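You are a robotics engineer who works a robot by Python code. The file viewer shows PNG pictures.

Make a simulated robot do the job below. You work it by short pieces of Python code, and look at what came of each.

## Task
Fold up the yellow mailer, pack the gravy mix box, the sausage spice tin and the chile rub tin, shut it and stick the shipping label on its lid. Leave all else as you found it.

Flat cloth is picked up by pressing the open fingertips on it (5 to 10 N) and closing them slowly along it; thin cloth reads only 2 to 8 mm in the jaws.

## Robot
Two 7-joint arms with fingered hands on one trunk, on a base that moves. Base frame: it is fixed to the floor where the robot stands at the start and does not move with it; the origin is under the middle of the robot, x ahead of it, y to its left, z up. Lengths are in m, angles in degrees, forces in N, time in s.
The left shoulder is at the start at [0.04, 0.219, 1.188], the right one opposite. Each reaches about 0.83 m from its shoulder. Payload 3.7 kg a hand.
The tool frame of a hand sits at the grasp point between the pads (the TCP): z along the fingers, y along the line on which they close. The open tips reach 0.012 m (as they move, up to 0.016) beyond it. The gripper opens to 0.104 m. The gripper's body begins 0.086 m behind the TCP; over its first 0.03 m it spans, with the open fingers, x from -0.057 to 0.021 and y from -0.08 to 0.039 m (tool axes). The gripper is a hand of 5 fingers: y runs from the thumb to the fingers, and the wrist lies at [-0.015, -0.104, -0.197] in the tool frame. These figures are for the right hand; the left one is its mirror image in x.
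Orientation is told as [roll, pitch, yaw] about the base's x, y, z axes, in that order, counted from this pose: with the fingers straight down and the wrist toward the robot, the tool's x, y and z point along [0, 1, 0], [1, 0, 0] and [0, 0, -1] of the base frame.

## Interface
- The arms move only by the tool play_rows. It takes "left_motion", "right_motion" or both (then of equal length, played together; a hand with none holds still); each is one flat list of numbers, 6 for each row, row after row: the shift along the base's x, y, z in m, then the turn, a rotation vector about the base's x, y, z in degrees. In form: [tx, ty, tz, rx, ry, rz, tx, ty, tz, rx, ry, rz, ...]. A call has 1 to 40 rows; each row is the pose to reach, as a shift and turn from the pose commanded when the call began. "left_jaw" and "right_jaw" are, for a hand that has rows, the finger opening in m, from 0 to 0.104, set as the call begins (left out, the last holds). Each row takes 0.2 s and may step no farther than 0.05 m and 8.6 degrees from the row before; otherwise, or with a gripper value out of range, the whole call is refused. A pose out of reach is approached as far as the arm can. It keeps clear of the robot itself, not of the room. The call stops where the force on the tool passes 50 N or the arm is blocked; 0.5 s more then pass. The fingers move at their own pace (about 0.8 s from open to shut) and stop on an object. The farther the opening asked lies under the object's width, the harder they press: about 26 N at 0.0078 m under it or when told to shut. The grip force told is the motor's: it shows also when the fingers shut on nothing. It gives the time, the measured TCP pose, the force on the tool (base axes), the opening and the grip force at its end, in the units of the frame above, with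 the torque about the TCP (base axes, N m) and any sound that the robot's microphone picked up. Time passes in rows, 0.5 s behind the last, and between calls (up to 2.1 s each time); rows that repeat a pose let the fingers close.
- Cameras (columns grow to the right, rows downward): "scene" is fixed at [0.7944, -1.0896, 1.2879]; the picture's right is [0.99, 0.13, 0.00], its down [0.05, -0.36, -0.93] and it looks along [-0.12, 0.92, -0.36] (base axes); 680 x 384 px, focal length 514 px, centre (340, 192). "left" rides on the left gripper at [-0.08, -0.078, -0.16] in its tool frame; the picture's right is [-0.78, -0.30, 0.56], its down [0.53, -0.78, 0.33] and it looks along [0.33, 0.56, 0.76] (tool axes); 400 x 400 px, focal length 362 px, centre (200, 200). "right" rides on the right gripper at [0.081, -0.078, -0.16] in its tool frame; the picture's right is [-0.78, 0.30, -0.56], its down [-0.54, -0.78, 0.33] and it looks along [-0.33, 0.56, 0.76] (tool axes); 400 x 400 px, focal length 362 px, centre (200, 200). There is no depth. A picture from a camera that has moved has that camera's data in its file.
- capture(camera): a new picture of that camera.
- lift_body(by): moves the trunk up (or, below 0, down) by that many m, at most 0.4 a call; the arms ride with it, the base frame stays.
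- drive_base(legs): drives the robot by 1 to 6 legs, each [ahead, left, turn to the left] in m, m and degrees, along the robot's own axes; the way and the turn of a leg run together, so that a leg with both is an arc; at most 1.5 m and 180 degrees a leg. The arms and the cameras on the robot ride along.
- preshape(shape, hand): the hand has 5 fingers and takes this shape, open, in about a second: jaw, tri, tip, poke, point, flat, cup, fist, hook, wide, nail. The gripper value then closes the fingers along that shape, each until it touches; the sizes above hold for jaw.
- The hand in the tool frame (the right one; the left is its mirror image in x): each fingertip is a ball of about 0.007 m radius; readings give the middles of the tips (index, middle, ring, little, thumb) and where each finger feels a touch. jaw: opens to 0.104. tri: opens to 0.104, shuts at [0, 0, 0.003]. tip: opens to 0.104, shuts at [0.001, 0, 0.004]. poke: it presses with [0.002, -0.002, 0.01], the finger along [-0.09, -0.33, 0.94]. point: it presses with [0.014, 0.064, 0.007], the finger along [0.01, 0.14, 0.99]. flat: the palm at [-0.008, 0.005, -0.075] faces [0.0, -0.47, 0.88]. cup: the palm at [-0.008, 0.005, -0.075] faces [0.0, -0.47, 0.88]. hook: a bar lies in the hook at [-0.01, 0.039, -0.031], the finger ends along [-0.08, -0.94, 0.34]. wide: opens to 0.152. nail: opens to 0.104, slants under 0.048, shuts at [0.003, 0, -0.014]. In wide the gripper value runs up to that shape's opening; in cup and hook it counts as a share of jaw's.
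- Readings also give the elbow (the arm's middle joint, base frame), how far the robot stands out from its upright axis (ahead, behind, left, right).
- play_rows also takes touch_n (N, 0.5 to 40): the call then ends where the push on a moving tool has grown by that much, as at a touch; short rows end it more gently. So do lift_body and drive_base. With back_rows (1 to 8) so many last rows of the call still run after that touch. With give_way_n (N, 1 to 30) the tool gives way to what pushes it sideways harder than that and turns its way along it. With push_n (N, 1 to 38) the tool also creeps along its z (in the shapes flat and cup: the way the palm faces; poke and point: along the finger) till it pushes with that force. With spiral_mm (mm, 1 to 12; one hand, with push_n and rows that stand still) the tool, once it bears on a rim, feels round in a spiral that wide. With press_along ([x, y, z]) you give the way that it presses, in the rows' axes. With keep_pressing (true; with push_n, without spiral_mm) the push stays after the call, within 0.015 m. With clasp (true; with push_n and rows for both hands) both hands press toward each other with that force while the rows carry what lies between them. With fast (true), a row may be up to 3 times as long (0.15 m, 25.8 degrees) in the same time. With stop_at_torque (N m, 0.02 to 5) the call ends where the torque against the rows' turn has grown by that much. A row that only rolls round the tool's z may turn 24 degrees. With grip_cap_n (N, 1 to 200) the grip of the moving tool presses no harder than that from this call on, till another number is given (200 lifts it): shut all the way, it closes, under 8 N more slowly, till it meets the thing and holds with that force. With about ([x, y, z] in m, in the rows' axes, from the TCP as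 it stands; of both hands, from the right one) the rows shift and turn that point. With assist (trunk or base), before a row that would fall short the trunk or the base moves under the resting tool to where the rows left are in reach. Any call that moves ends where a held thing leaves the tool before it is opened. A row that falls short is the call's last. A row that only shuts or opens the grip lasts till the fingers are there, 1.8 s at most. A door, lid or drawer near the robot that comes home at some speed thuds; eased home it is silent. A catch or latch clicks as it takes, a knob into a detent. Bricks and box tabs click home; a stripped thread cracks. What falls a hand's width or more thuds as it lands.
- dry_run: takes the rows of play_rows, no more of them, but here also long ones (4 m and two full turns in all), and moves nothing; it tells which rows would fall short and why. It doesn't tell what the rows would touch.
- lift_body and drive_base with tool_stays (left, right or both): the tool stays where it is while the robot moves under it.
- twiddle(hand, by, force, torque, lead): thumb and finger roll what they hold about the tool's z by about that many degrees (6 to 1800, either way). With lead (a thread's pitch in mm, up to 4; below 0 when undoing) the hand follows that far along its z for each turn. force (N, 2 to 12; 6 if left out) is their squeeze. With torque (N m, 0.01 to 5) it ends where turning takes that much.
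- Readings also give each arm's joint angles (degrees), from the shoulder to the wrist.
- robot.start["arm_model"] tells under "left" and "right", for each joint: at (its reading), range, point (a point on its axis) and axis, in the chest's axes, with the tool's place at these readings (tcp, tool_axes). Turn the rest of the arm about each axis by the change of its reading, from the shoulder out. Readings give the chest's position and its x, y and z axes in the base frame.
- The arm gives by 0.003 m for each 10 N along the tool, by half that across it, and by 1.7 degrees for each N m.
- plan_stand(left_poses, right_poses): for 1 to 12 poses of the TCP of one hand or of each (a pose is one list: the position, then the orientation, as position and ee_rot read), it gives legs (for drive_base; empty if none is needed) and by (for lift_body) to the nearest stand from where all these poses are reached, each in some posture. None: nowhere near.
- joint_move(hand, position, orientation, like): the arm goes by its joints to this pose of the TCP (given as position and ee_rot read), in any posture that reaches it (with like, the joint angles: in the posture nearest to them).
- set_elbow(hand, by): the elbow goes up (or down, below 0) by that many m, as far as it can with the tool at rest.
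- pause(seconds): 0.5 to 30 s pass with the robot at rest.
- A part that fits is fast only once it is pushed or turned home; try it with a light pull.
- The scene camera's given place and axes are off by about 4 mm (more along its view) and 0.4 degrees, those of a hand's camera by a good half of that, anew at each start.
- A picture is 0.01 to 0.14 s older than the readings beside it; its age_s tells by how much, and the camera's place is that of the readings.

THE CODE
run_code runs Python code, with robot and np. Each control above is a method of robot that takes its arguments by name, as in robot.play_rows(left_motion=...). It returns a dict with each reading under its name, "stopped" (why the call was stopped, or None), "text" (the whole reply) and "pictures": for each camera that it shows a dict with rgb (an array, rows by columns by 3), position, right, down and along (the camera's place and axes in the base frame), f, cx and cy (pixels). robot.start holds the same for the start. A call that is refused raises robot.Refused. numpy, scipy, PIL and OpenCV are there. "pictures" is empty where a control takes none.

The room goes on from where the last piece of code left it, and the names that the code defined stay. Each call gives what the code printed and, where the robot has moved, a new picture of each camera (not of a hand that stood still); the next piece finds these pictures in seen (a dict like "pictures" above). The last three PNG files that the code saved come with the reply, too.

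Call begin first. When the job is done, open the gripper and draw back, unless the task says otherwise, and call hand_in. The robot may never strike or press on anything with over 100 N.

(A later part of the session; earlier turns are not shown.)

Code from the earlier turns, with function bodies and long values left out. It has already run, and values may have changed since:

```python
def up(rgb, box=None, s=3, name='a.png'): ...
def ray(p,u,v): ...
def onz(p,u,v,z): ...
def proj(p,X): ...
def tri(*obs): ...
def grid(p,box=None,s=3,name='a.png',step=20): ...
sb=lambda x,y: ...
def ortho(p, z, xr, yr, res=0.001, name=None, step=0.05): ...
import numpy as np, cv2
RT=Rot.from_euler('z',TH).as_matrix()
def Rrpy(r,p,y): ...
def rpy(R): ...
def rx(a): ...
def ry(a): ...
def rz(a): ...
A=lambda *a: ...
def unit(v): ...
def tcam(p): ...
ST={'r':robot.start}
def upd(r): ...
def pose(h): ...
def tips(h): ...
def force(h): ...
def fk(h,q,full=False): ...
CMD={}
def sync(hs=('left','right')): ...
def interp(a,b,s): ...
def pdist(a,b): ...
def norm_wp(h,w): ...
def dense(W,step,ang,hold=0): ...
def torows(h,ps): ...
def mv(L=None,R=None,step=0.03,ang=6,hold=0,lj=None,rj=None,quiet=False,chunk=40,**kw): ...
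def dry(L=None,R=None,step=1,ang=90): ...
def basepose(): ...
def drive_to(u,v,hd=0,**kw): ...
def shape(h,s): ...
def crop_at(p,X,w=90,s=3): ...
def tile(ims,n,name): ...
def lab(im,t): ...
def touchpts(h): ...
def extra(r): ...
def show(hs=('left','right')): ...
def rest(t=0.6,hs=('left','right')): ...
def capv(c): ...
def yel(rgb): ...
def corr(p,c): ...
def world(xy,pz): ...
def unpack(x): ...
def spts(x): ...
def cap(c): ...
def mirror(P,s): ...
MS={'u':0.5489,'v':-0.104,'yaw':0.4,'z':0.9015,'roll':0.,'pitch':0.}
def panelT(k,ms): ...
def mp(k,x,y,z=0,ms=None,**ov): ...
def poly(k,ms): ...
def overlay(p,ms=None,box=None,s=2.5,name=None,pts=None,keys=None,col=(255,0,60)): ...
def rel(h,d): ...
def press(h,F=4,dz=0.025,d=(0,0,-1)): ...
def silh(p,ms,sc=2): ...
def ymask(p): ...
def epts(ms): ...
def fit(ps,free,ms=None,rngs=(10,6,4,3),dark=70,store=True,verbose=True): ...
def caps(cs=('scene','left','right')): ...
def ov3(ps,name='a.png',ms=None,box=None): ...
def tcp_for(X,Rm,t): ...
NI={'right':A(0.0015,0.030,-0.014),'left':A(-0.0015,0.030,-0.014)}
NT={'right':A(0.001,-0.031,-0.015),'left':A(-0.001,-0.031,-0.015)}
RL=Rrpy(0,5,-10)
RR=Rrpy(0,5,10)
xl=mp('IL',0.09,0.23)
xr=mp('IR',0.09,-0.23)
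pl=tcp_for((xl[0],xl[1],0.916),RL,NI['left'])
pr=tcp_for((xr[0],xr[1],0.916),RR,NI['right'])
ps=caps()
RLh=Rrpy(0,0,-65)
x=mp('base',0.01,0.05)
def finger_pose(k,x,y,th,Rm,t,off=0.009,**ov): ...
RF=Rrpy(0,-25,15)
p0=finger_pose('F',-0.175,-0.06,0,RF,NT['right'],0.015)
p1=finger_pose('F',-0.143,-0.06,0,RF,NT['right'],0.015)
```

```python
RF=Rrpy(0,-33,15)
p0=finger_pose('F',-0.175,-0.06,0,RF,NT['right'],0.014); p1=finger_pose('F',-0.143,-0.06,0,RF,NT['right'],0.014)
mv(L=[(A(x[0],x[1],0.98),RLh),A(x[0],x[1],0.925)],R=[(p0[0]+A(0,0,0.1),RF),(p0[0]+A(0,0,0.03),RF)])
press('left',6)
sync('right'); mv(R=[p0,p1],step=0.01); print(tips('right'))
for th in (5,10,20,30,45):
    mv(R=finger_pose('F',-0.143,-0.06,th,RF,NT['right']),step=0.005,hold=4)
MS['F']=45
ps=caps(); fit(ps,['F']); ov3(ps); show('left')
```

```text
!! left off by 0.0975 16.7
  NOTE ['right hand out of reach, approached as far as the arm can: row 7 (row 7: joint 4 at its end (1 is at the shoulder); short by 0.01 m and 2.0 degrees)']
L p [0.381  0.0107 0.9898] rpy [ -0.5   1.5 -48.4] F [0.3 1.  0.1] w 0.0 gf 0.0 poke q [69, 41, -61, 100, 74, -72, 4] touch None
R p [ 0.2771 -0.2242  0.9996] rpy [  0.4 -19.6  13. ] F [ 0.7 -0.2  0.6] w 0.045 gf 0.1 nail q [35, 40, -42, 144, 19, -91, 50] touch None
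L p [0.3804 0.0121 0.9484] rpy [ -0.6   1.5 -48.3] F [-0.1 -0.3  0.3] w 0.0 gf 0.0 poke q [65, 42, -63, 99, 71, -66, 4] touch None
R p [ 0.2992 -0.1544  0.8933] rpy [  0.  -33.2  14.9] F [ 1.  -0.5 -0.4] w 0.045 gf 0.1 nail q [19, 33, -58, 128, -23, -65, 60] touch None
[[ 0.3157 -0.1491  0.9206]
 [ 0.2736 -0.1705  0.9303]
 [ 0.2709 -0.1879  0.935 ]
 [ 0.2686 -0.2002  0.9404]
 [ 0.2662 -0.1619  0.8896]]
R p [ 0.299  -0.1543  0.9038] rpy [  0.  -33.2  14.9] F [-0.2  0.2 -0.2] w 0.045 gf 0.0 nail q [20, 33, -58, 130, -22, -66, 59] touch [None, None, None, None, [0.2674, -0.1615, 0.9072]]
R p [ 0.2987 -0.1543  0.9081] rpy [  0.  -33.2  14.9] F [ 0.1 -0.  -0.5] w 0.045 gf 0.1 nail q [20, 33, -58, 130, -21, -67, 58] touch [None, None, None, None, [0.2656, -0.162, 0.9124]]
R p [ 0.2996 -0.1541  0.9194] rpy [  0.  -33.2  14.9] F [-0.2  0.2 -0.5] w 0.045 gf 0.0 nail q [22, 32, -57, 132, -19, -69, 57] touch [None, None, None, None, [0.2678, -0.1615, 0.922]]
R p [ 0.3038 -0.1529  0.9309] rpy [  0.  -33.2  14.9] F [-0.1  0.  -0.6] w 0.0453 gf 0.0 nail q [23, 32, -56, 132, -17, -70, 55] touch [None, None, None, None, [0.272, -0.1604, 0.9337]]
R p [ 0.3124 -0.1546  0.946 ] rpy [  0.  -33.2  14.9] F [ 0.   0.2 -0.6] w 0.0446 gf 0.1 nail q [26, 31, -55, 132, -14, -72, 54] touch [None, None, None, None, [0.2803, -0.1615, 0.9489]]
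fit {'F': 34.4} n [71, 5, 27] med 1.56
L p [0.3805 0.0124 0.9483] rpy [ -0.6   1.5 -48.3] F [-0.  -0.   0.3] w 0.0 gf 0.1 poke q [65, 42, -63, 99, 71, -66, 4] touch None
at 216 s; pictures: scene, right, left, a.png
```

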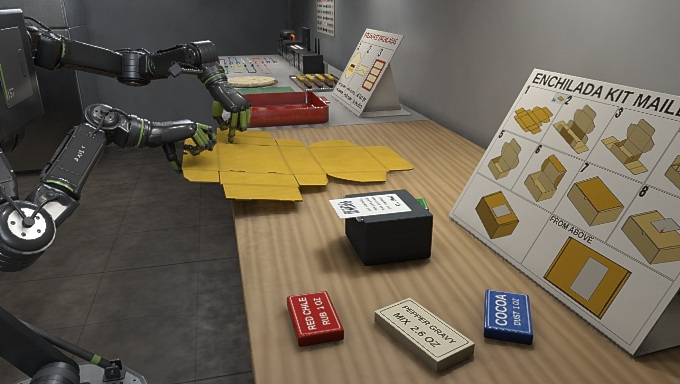

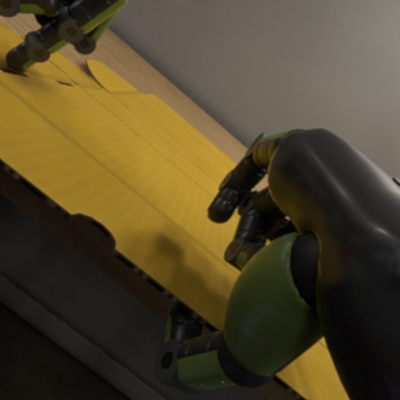

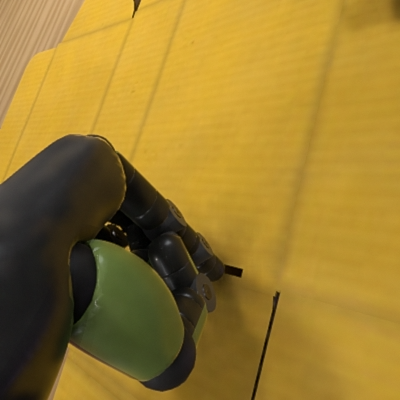

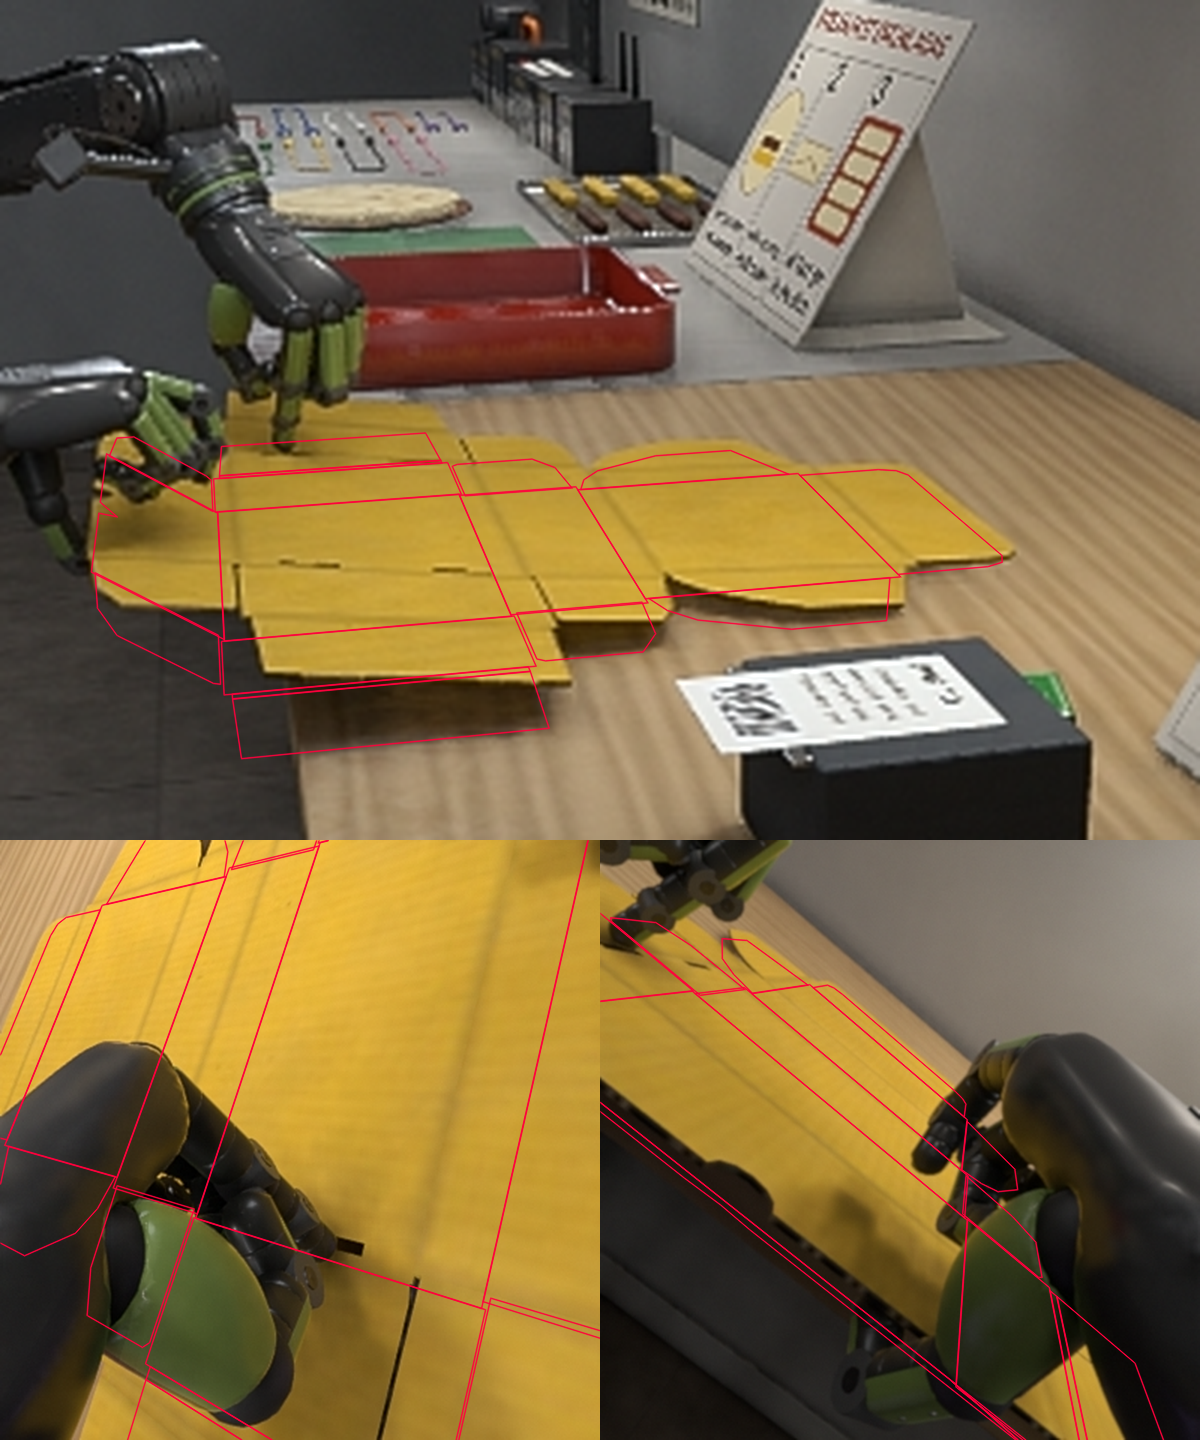

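```python
class Abort(Exception): pass
_mv=mv
def mv(L=None,R=None,strict=True,**kw):
    W={h:norm_wp(h,w)[-1] for h,w in(('left',L),('right',R)) if w is not None}
    r=_mv(L=L,R=R,**kw)
    if strict and 'touch_n' not in kw:
        if r['stopped'] or 'out of reach' in r['text']: raise Abort(r['stopped'] or 'reach')
        if 'push_n' not in kw and 'give_way_n' not in kw:
            for h in W:
                d,a=pdist(pose(h),W[h])
                if d>0.012 or a>5: raise Abort('off')
    return r
def press(h,F=4,dz=0.025,d=(0,0,-1)):
    k={'left':'L','right':'R'}[h]
    r=mv(**{k:CMD[h][0]+A(d)*dz},step=0.0015,touch_n=2.5,quiet=True)
    if not r['stopped']: show(h); raise Abort('no touch')
    for i in range(4):
        upd(robot.pause(seconds=0.5)); f=-(RT.T@A(ST['last'][h+'_mean force']))@A(d)
        if f>F-0.8: break
        mv(**{k:CMD[h][0]+A(d)*min(0.004,(F-f)*0.0007)},quiet=True)
    show(h)
_extra=extra
def extra(r): return [l for l in _extra(r) if 'changed by as much as was asked' not in l]
MS['F']=0
mv(R=[finger_pose('F',-0.143,-0.06,th,RF,NT['right']) for th in(30,20,10,0)]+[p1],step=0.006)
ps=caps(); fit(ps,['u','v','yaw']); 
x=mp('base',0.01,0.05)
mv(L=[(A(x[0],x[1],0.95),RLh),A(x[0],x[1],0.925)])
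press('left',6)
for th in (5,10,20,30,45):
    mv(R=finger_pose('F',-0.143,-0.06,th,RF,NT['right']),step=0.005,hold=4)
MS['F']=45
ps=caps(); fit(ps,['F']); ov3(ps); show('left')
```

```text
R p [ 0.2994 -0.1538  0.8918] rpy [ -0.1 -33.2  14.9] F [ 0.6  0.3 -0.4] w 0.045 gf 0.1 nail q [19, 33, -58, 128, -23, -64, 60] touch None
fit {'u': 0.4126, 'v': -0.1012, 'yaw': 0.4} n [164, 32, 64] med 0.3
L p [ 0.4211 -0.0494  0.9257] rpy [ -0.3  -0.3 -65.1] F [-0.3  0.3  0.2] w 0.0 gf 0.0 poke q [66, 27, -64, 79, 80, -65, -22] touch None
L p [ 0.4232 -0.0498  0.9087] rpy [  0.2  -0.3 -65. ] F [ 0.3 -0.   6.3] w 0.0 gf 0.0 poke q [65, 27, -64, 78, 79, -63, -24] touch [[0.4124, -0.0443, 0.903], None, None, None, None]
R p [ 0.3003 -0.1554  0.9022] rpy [  0.  -33.2  15. ] F [-0.5 -0.6 -1.4] w 0.0439 gf 0.0 nail q [20, 33, -57, 129, -22, -66, 58] touch [None, None, None, None, [0.2682, -0.1625, 0.9043]]
R p [ 0.3001 -0.1557  0.9088] rpy [  0.  -33.3  15. ] F [-0.5 -0.4 -2.7] w 0.0446 gf 0.0 nail q [20, 32, -57, 130, -21, -66, 58] touch [None, None, None, None, [0.2687, -0.1634, 0.9116]]
R p [ 0.3036 -0.1539  0.9187] rpy [  0.  -33.3  15. ] F [-1.  -0.8 -3.8] w 0.0445 gf 0.2 nail q [22, 32, -57, 131, -19, -68, 56] touch [None, None, None, None, [0.2728, -0.161, 0.9204]]
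R p [ 0.3059 -0.1541  0.9307] rpy [  0.  -33.3  15.1] F [-1.7 -1.4 -4.7] w 0.045 gf 0.0 nail q [23, 32, -56, 132, -17, -69, 55] touch [None, None, None, None, [0.2751, -0.1617, 0.9316]]
R p [ 0.3138 -0.1558  0.9449] rpy [  0.  -33.3  14.9] F [-2.4 -1.8 -3.9] w 0.0454 gf 0.1 nail q [26, 31, -54, 132, -14, -71, 54] touch [None, None, None, None, [0.2843, -0.1638, 0.9447]]
fit {'F': 45.0} n [140, 13, 29] med 0.63
L p [ 0.4232 -0.0516  0.9133] rpy [  0.1  -0.4 -65.1] F [ 1.4 -0.1 11.6] w 0.0 gf 0.0 poke q [65, 27, -64, 78, 79, -63, -24] touch [[0.4129, -0.0462, 0.9071], None, None, None, None]
at 235 s; pictures: scene, left, a.png
```

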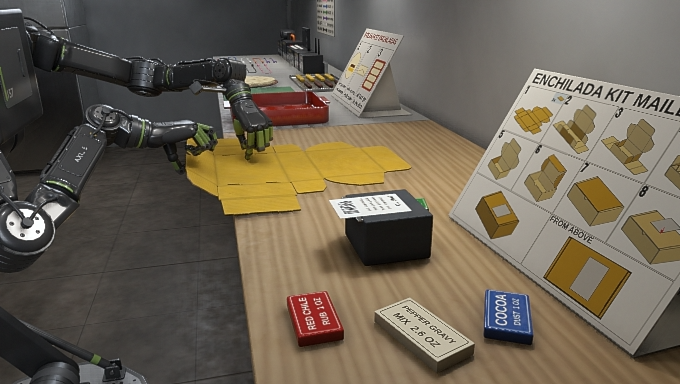

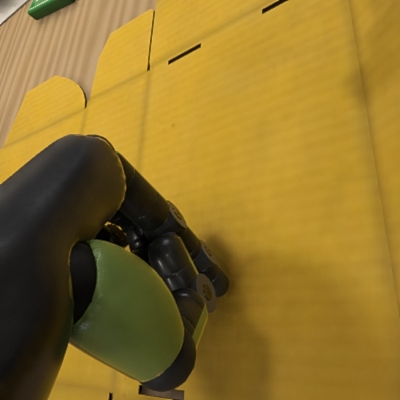

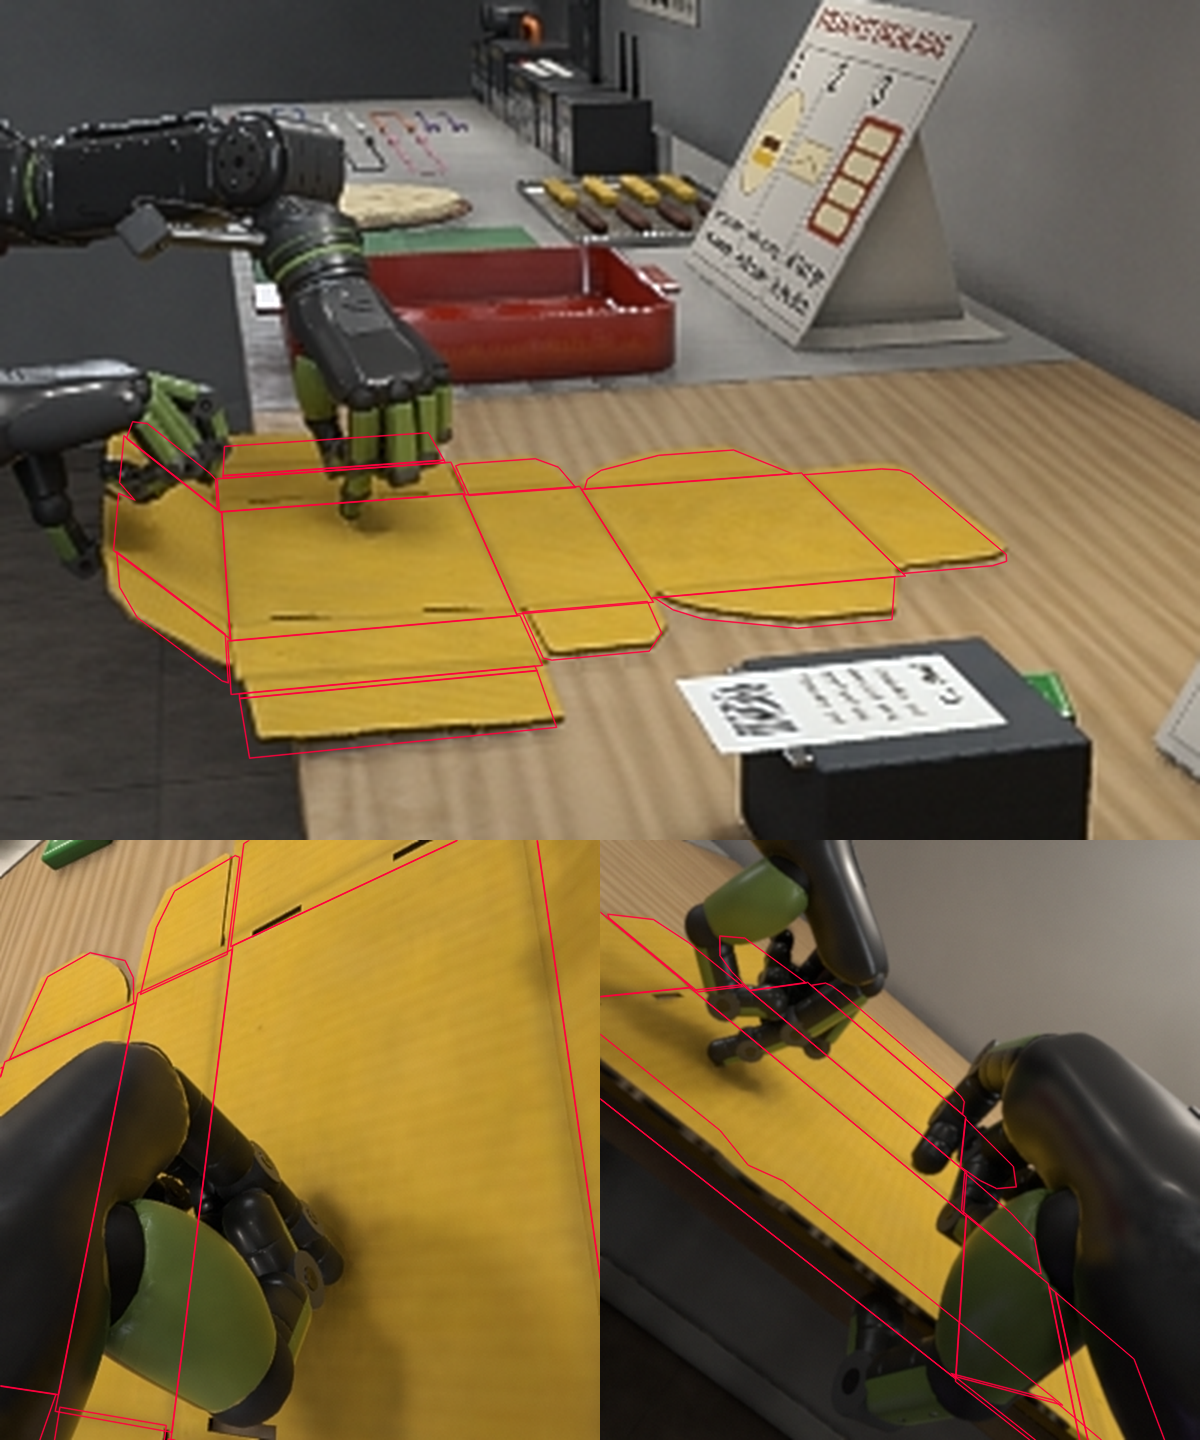

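```python
MS['F']=35; MS['pitch']=3; MS['z']=0.906
fit(ps,['F','pitch','z','u','v','yaw','B'])
for th in (35,25,15,5):
    mv(R=finger_pose('F',-0.143,-0.06,th,RF,NT['right'],pitch=0,z=0.9015,B=0,u=0.4126),step=0.005,hold=4)
MS.update(F=15,pitch=0,z=0.9015,B=0)
ps=caps(); fit(ps,['F','u','v','yaw']); ov3(ps); show('left')
```

```text
fit {'F': 18.8, 'pitch': 2.5, 'z': 0.9066, 'u': 0.4132, 'v': -0.1064, 'yaw': 1.7, 'B': 2.5} n [137, 35, 31] med 0.19
Traceback (most recent call last):
  File "code28", line 5, in <module>
    mv(R=finger_pose('F',-0.143,-0.06,th,RF,NT['right'],pitch=0,z=0.9015,B=0,u=0.4126),step=0.005,hold=4)
         ~~~~~~~~~~~^^^^^^^^^^^^^^^^^^^^^^^^^^^^^^^^^^^^^^^^^^^^^^^^^^^^^^^^^^^^^^^^^^
  File "code25", line 9, in finger_pose
    X=mp(k,x,y,-off,**{k:th},**ov); return (tcp_for(X,Rm,t),Rm)
TypeError: mp() got multiple values for argument 'z'
at 235 s; pictures: none, as the robot has not moved
```

```python
def mp(k,x,y,dz=0,ms=None,**ov):
    ms=dict(MS if ms is None else ms); ms.update(ov); Rk,t=panelT(k,ms); return Rk@A(x,y,dz)+t
MS.update(F=35); fit(ps,['F'],dark=0); ov3(ps,'b.png')
MS.update(F=15,pitch=0,z=0.9015,B=0)
for th in (35,25,15,5):
    mv(R=finger_pose('F',-0.143,-0.06,th,RF,NT['right']),step=0.005,hold=4)
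ps=caps(); fit(ps,['F','u','v','yaw'],dark=0); ov3(ps); show('left')
```

```text
fit {'F': 29.6} n [176, 35, 37] med 0.23
R p [ 0.312  -0.1622  0.9359] rpy [  0.  -33.3  14.9] F [-0.3  0.6 -3.1] w 0.0444 gf 0.0 nail q [24, 33, -55, 132, -15, -69, 56] touch [None, None, None, None, [0.2826, -0.1704, 0.9359]]
R p [ 0.306  -0.1637  0.9255] rpy [  0.  -33.2  14.9] F [-0.1  0.4 -0.9] w 0.0444 gf 0.0 nail q [22, 34, -56, 132, -17, -68, 56] touch [None, None, None, None, [0.2768, -0.1712, 0.9288]]
R p [ 0.3038 -0.1642  0.9145] rpy [ -0.1 -33.1  14.8] F [ 0.1 -0.1 -0. ] w 0.045 gf 0.1 nail q [21, 34, -56, 131, -18, -66, 57] touch None
R p [ 0.3037 -0.1634  0.9039] rpy [ -0.1 -33.1  14.8] F [ 0.2  0.1 -0.1] w 0.0453 gf 0.1 nail q [20, 34, -56, 130, -20, -65, 58] touch None
fit {'F': 14.7, 'u': 0.4161, 'v': -0.1061, 'yaw': 3.0} n [193, 34, 46] med 0.4
L p [ 0.4231 -0.0508  0.9107] rpy [  0.   -0.4 -65.1] F [ 0.5 -0.2  8.6] w 0.0 gf 0.1 poke q [65, 27, -64, 78, 79, -63, -24] touch [[0.4143, -0.0489, 0.9031], None, None, None, None]
at 241 s; pictures: scene, right, b.png, a.png
```

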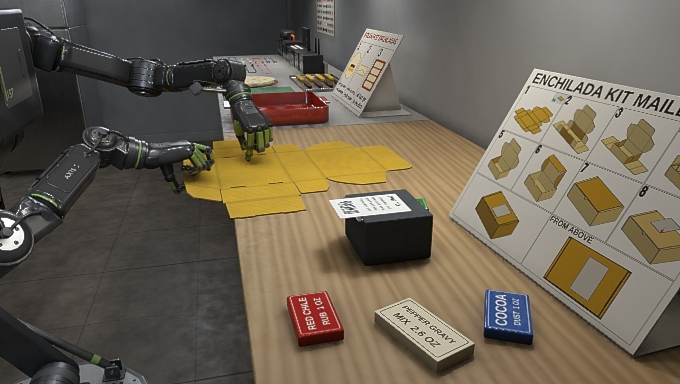

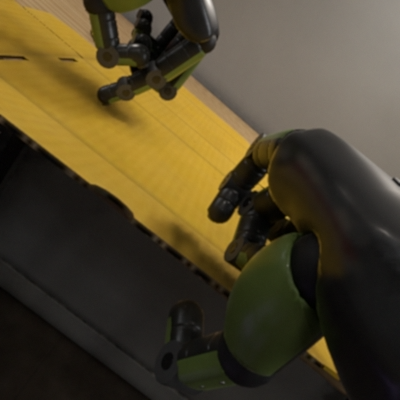

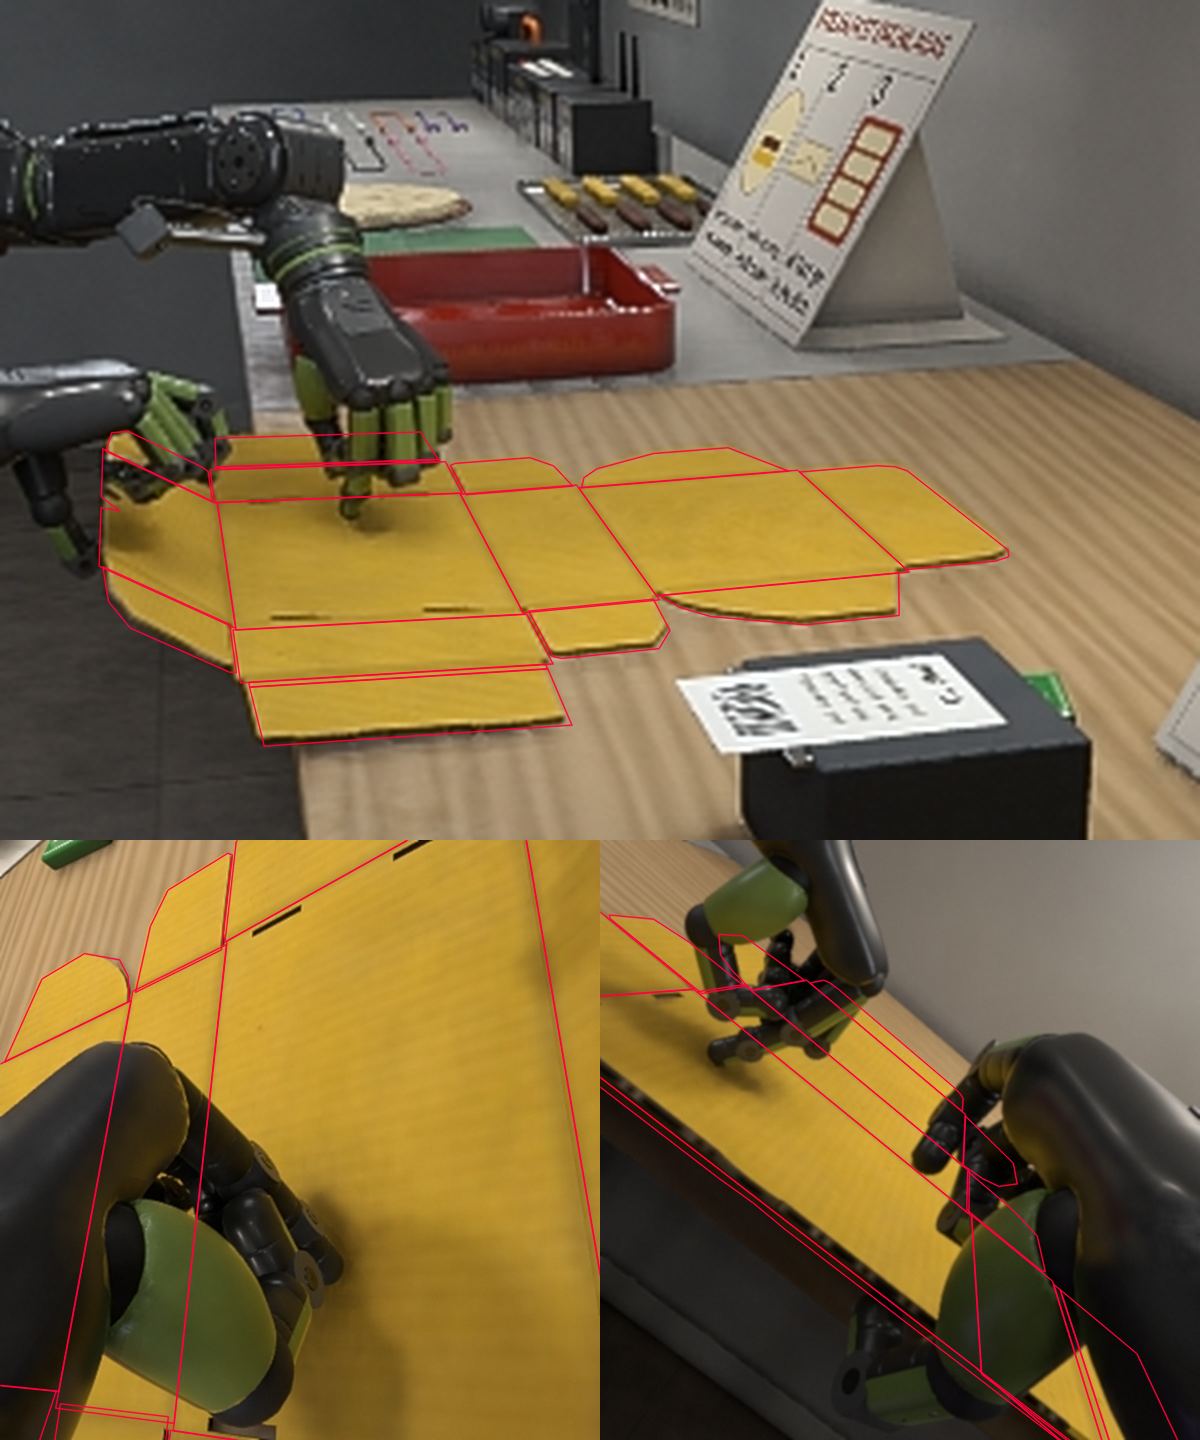

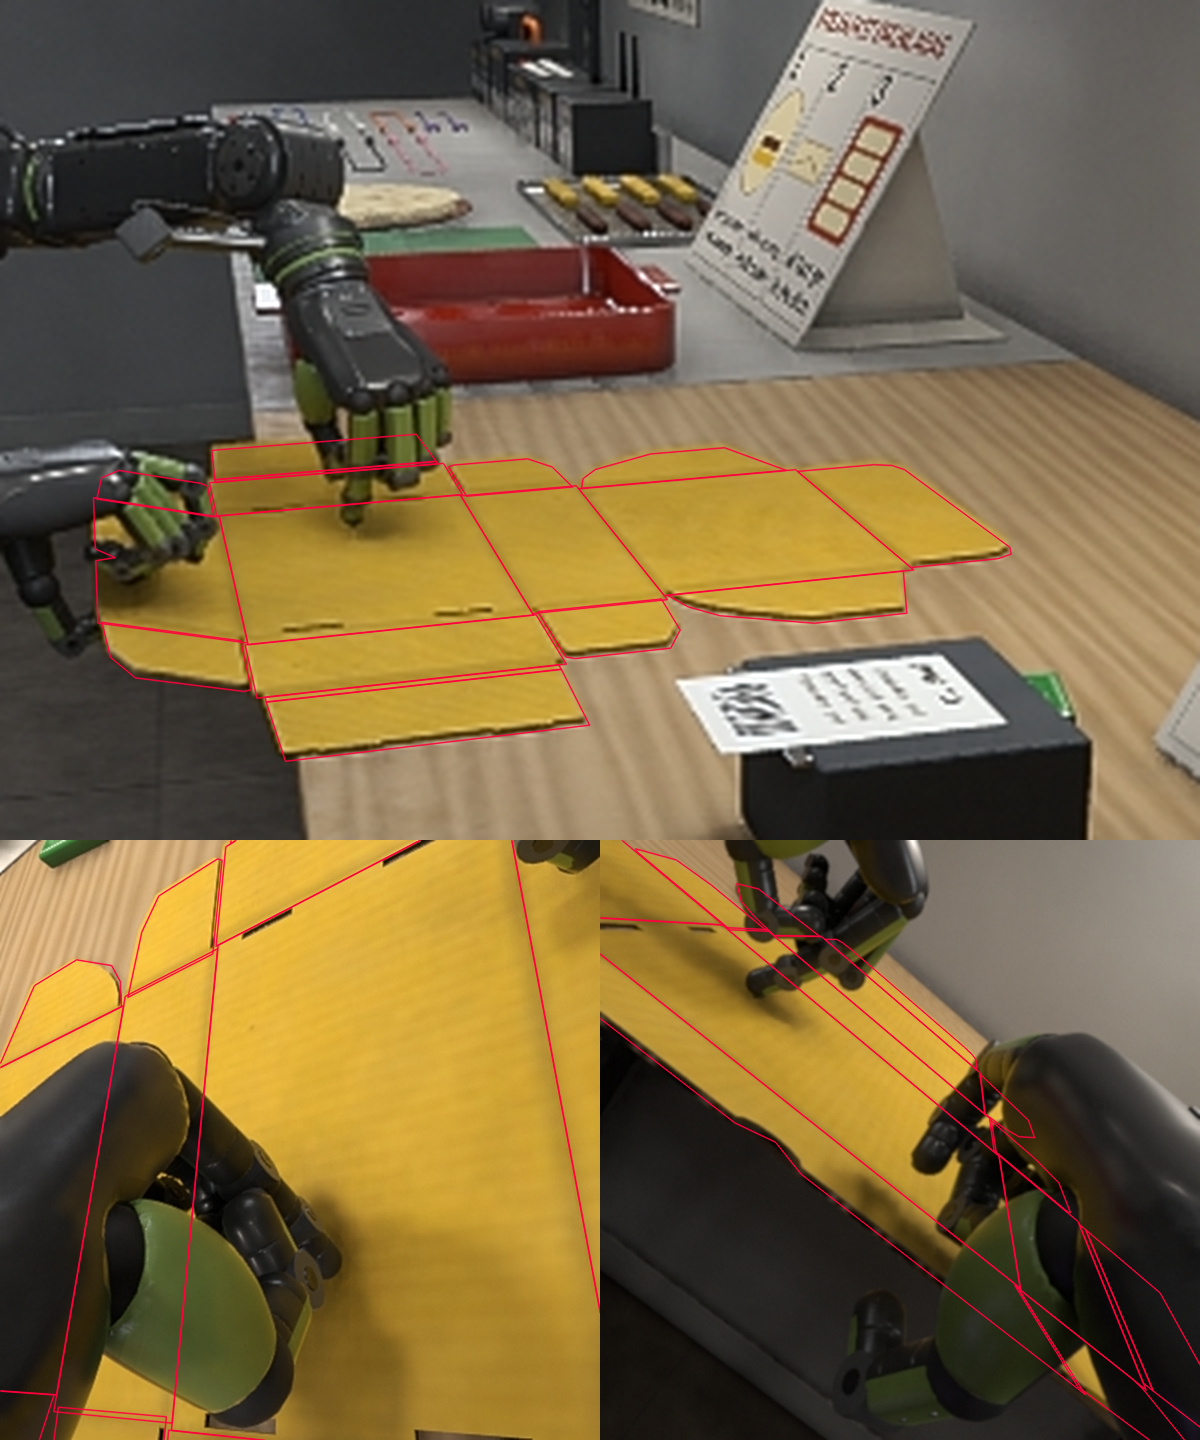

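```python
sync(); mv(L=rel('left',(0,0,0.05)),R=rel('right',(-0.05,0,0)),quiet=True)
shape('left','jaw'); shape('right','flat'); upd(robot.pause(seconds=1)); sync()
FT={'right':A(ST['r']['right_fingertips'])}; FT['left']=FT['right']*A(-1,1,1); print(FT['right'])
ps=caps(); fit(ps,['F','u','v','yaw'],dark=0)
x=mp('base',-0.003,-0.01); RLh=Rrpy(0,-0.7,-88+MS['yaw'])
dry(L=[(A(x[0],x[1],0.96),RLh),A(x[0],x[1],0.915)])
def fpath(th): return finger_pose('F',-0.138,-0.025,th,Rrpy(0,np.interp(th,[15,90,125],[-42,-25,-10]),20),FT['right'][1])
pa=fpath(5); pa=(pa[0]+A(-0.05,0,0),pa[1]); print(pa[0])
dry(R=[pa,fpath(5),fpath(45),fpath(90),fpath(125)])
```

```text
left jaw []
right flat []
[[ 0.0116  0.096  -0.0244]
 [-0.0116  0.1056 -0.0191]
 [-0.0314  0.095  -0.0205]
 [-0.0547  0.076  -0.0368]
 [ 0.0404  0.0559 -0.0464]]
fit {'F': -14.2, 'u': 0.4723, 'v': -0.0954, 'yaw': 4.9} n [176, 44, 54] med 0.31
every row is in reach
left fingertips at the last pose, as now bent (base frame): [[0.499, 0.017, 0.914], [0.514, 0.024, 0.912], [0.53, 0.032, 0.916], [0.54, 0.044, 0.933], [0.449, 0.124, 0.912]]
[ 0.2206 -0.1437  0.813 ]
every row is in reach
right fingertips at the last pose, as now bent (base frame): [[0.417, 0.048, 0.959], [0.44, 0.038, 0.956], [0.446, 0.015, 0.956], [0.444, -0.017, 0.968], [0.366, 0.041, 0.975]]
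at 246 s; pictures: scene, right, left
```

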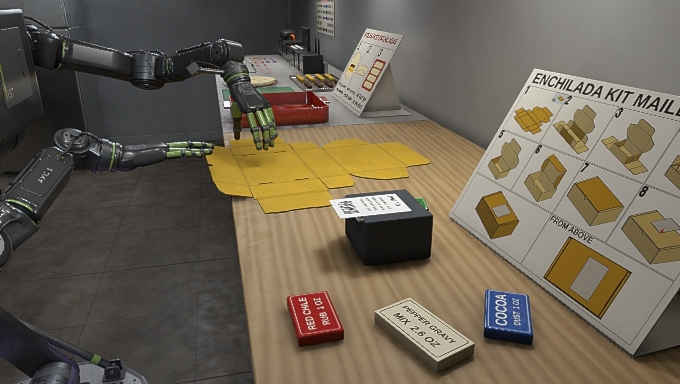

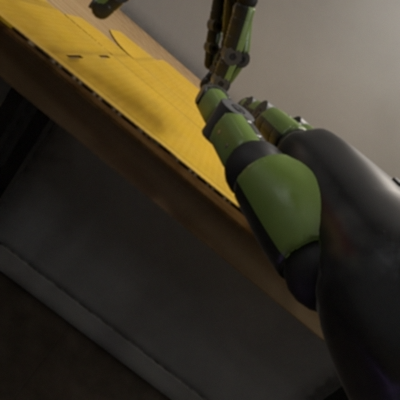

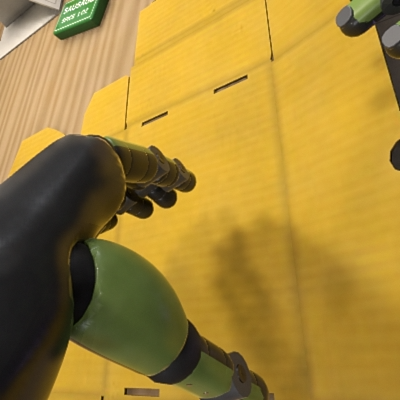

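```python
MS['F']=15
fit(ps,['F','u','v','yaw'],dark=30,rngs=(5,4,3)); SB=(180,30,480,240); ov3(ps); print(tips('right'))
```

```text
fit {'F': 14.1, 'u': 0.4725, 'v': -0.0959, 'yaw': 5.0} n [204, 44, 64] med 0.38
[[ 0.316  -0.1357  0.9754]
 [ 0.3325 -0.1553  0.9763]
 [ 0.3282 -0.1769  0.9717]
 [ 0.3101 -0.2058  0.975 ]
 [ 0.2645 -0.1194  0.9719]]
at 246 s; pictures: a.png
```

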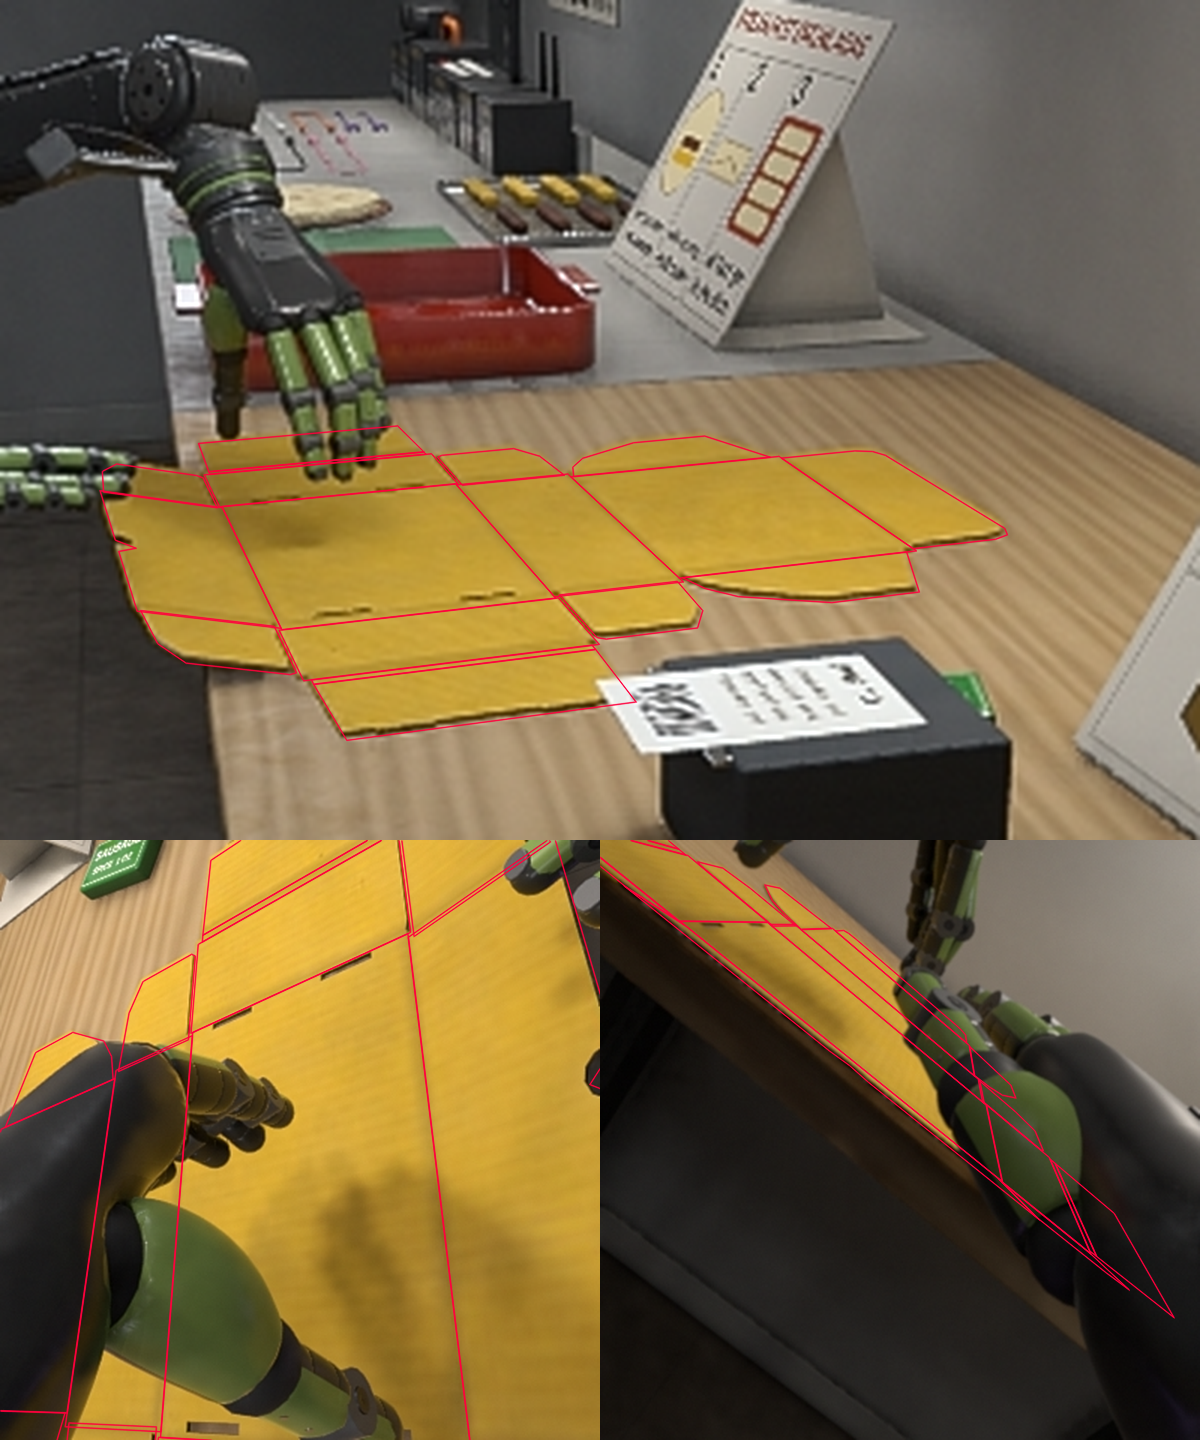

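```python
sync(); mv(R=rel('right',(-0.09,0,0)),quiet=True)
drive_to(-0.10,-0.105)
x=mp('base',-0.005,-0.012); RLh=Rrpy(0,-1.2,-88+MS['yaw'])
pa=fpath(3); pa=(pa[0]+A(-0.04,0,0),pa[1])
mv(L=[(A(x[0],x[1],0.96),RLh),A(x[0],x[1],0.925)],lj=0.104)
press('left',13)
mv(R=[(pa[0]+A(-0.01,0,0.05),pa[1]),pa]); sync('right'); mv(R=fpath(3),step=0.01); print(tips('right')[1])
for th in (20,35,50,70,90):
    mv(R=[fpath(th-8),fpath(th)],step=0.005,hold=3)
MS['F']=85
ps=caps(); fit(ps,['F','u','v','yaw'],dark=30); ov3(ps); show('left')
```

```text
!! right off by 0.0201 0.0
  NOTE ['right hand out of reach, approached as far as the arm can: row 3 (row 3: joint 4 at its end (1 is at the shoulder); short by 0.02 m and 0.0 degrees)']
Traceback (most recent call last):
  File "code32", line 2, in <module>
    sync(); mv(R=rel('right',(-0.09,0,0)),quiet=True)
            ~~^^^^^^^^^^^^^^^^^^^^^^^^^^^^^^^^^^^^^^^
  File "code27", line 8, in mv
    if r['stopped'] or 'out of reach' in r['text']: raise Abort(r['stopped'] or 'reach')
                                                    ^^^^^^^^^^^^^^^^^^^^^^^^^^^^^^^^^^^^
Abort: reach
at 249 s; pictures: scene, right
```

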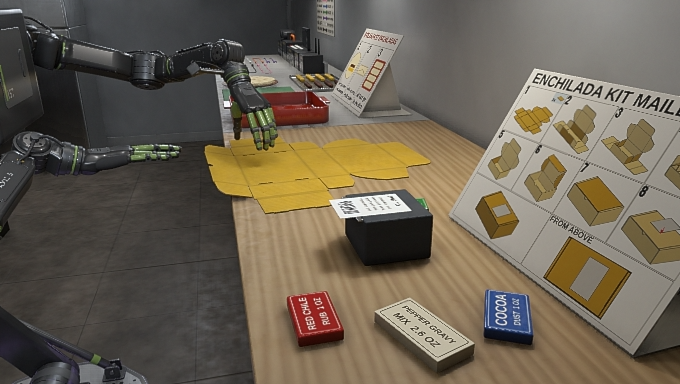

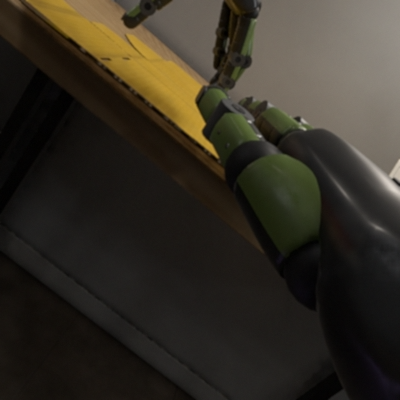

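```python
sync(); show()
x=mp('base',-0.005,-0.012); RLh=Rrpy(0,-1.2,-88+MS['yaw'])
pa=fpath(3); pa=(pa[0]+A(-0.04,0,0),pa[1])
mv(L=[(A(x[0],x[1],0.96),RLh),A(x[0],x[1],0.925)],lj=0.104)
press('left',13)
mv(R=[(pa[0]+A(-0.0,0,0.04),pa[1]),pa]); sync('right'); mv(R=fpath(3),step=0.01); print(tips('right')[1])
for th in (20,35,50,70,90):
    mv(R=[fpath(th-8),fpath(th)],step=0.005,hold=3)
MS['F']=85
ps=caps(); fit(ps,['F','u','v','yaw'],dark=30); ov3(ps); show('left')
```

```text
L p [ 0.4216 -0.05    0.9557] rpy [  0.   -0.1 -65.1] F [-0.3  0.6 -0.1] w 0.0964 gf 0.0 jaw q [69, 27, -62, 80, 80, -68, -21] touch None
R p [ 0.184  -0.1626  0.9001] rpy [ -0.1 -33.1  14.8] F [-0.3  0.9  0.2] w 0.0002 gf 0.0 flat q [3, 37, -65, 144, -42, -72, 60] touch None
L p [ 0.4685 -0.1066  0.9242] rpy [  0.1  -1.4 -83.1] F [-0.5  0.5  0. ] w 0.0964 gf 0.0 jaw q [73, 7, -60, 43, 89, -72, -57] touch None
L p [ 0.469  -0.1082  0.9123] rpy [  0.3  -1.9 -83.1] F [-1.9  3.7 13.3] w 0.0933 gf 0.0 jaw q [72, 6, -60, 41, 89, -71, -59] touch [None, [0.486, -0.1699, 0.9027], None, None, [0.4582, -0.0448, 0.9026]]
R p [ 0.2329 -0.145   0.8124] rpy [  0.4 -42.1  20. ] F [0.6 0.6 0.2] w 0.0002 gf 0.1 flat q [2, 36, -64, 119, -61, -47, 85] touch None
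R p [ 0.2697 -0.1443  0.8105] rpy [ -0.2 -41.9  20.4] F [-0.   0.5 -0.1] w 0.0002 gf 0.1 flat q [8, 35, -63, 115, -56, -45, 83] touch None
[ 0.3355 -0.1321  0.8953]
R p [ 0.2686 -0.1451  0.8289] rpy [ -0.1 -40.9  19.8] F [-0.2  0.1 -1. ] w 0.0002 gf 0.0 flat q [9, 36, -62, 119, -50, -48, 78] touch [None, [0.3366, -0.1349, 0.9191], None, None, None]
R p [ 0.2705 -0.1468  0.8472] rpy [ -0.4 -37.2  20. ] F [-2.2 -0.6 -3.1] w 0.0002 gf 0.0 flat q [12, 36, -63, 124, -38, -52, 70] touch [None, [0.35, -0.1327, 0.9293], None, None, None]
R p [ 0.275  -0.149   0.8633] rpy [ -0.3 -33.5  20. ] F [-2.7 -1.4 -4.4] w 0.0002 gf 0.0 flat q [16, 36, -62, 127, -28, -58, 64] touch [None, [0.3593, -0.134, 0.9403], None, None, None]
R p [ 0.2862 -0.1472  0.8865] rpy [ -0.5 -29.7  20.4] F [-2.3  0.2 -3.1] w 0.0002 gf 0.0 flat q [23, 36, -62, 129, -16, -64, 59] touch [None, [0.3747, -0.1294, 0.9628], None, None, None]
R p [ 0.3008 -0.1472  0.9008] rpy [ -0.4 -25.2  20.6] F [-3.4  0.4 -1.4] w 0.0002 gf 0.0 flat q [29, 34, -60, 128, -5, -68, 55] touch [None, [0.3946, -0.1275, 0.9674], None, None, None]
fit {'F': 85.3, 'u': 0.4728, 'v': -0.0954, 'yaw': 5.0} n [240, 41, 57] med 0.37
L p [ 0.4699 -0.1073  0.9115] rpy [  0.4  -1.6 -83. ] F [ 1.1  1.1 13. ] w 0.0919 gf 0.1 jaw q [72, 6, -60, 41, 89, -71, -59] touch [None, [0.4859, -0.168, 0.9023], None, None, [0.4587, -0.0449, 0.9018]]
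at 273 s; pictures: scene, right, left, a.png
```

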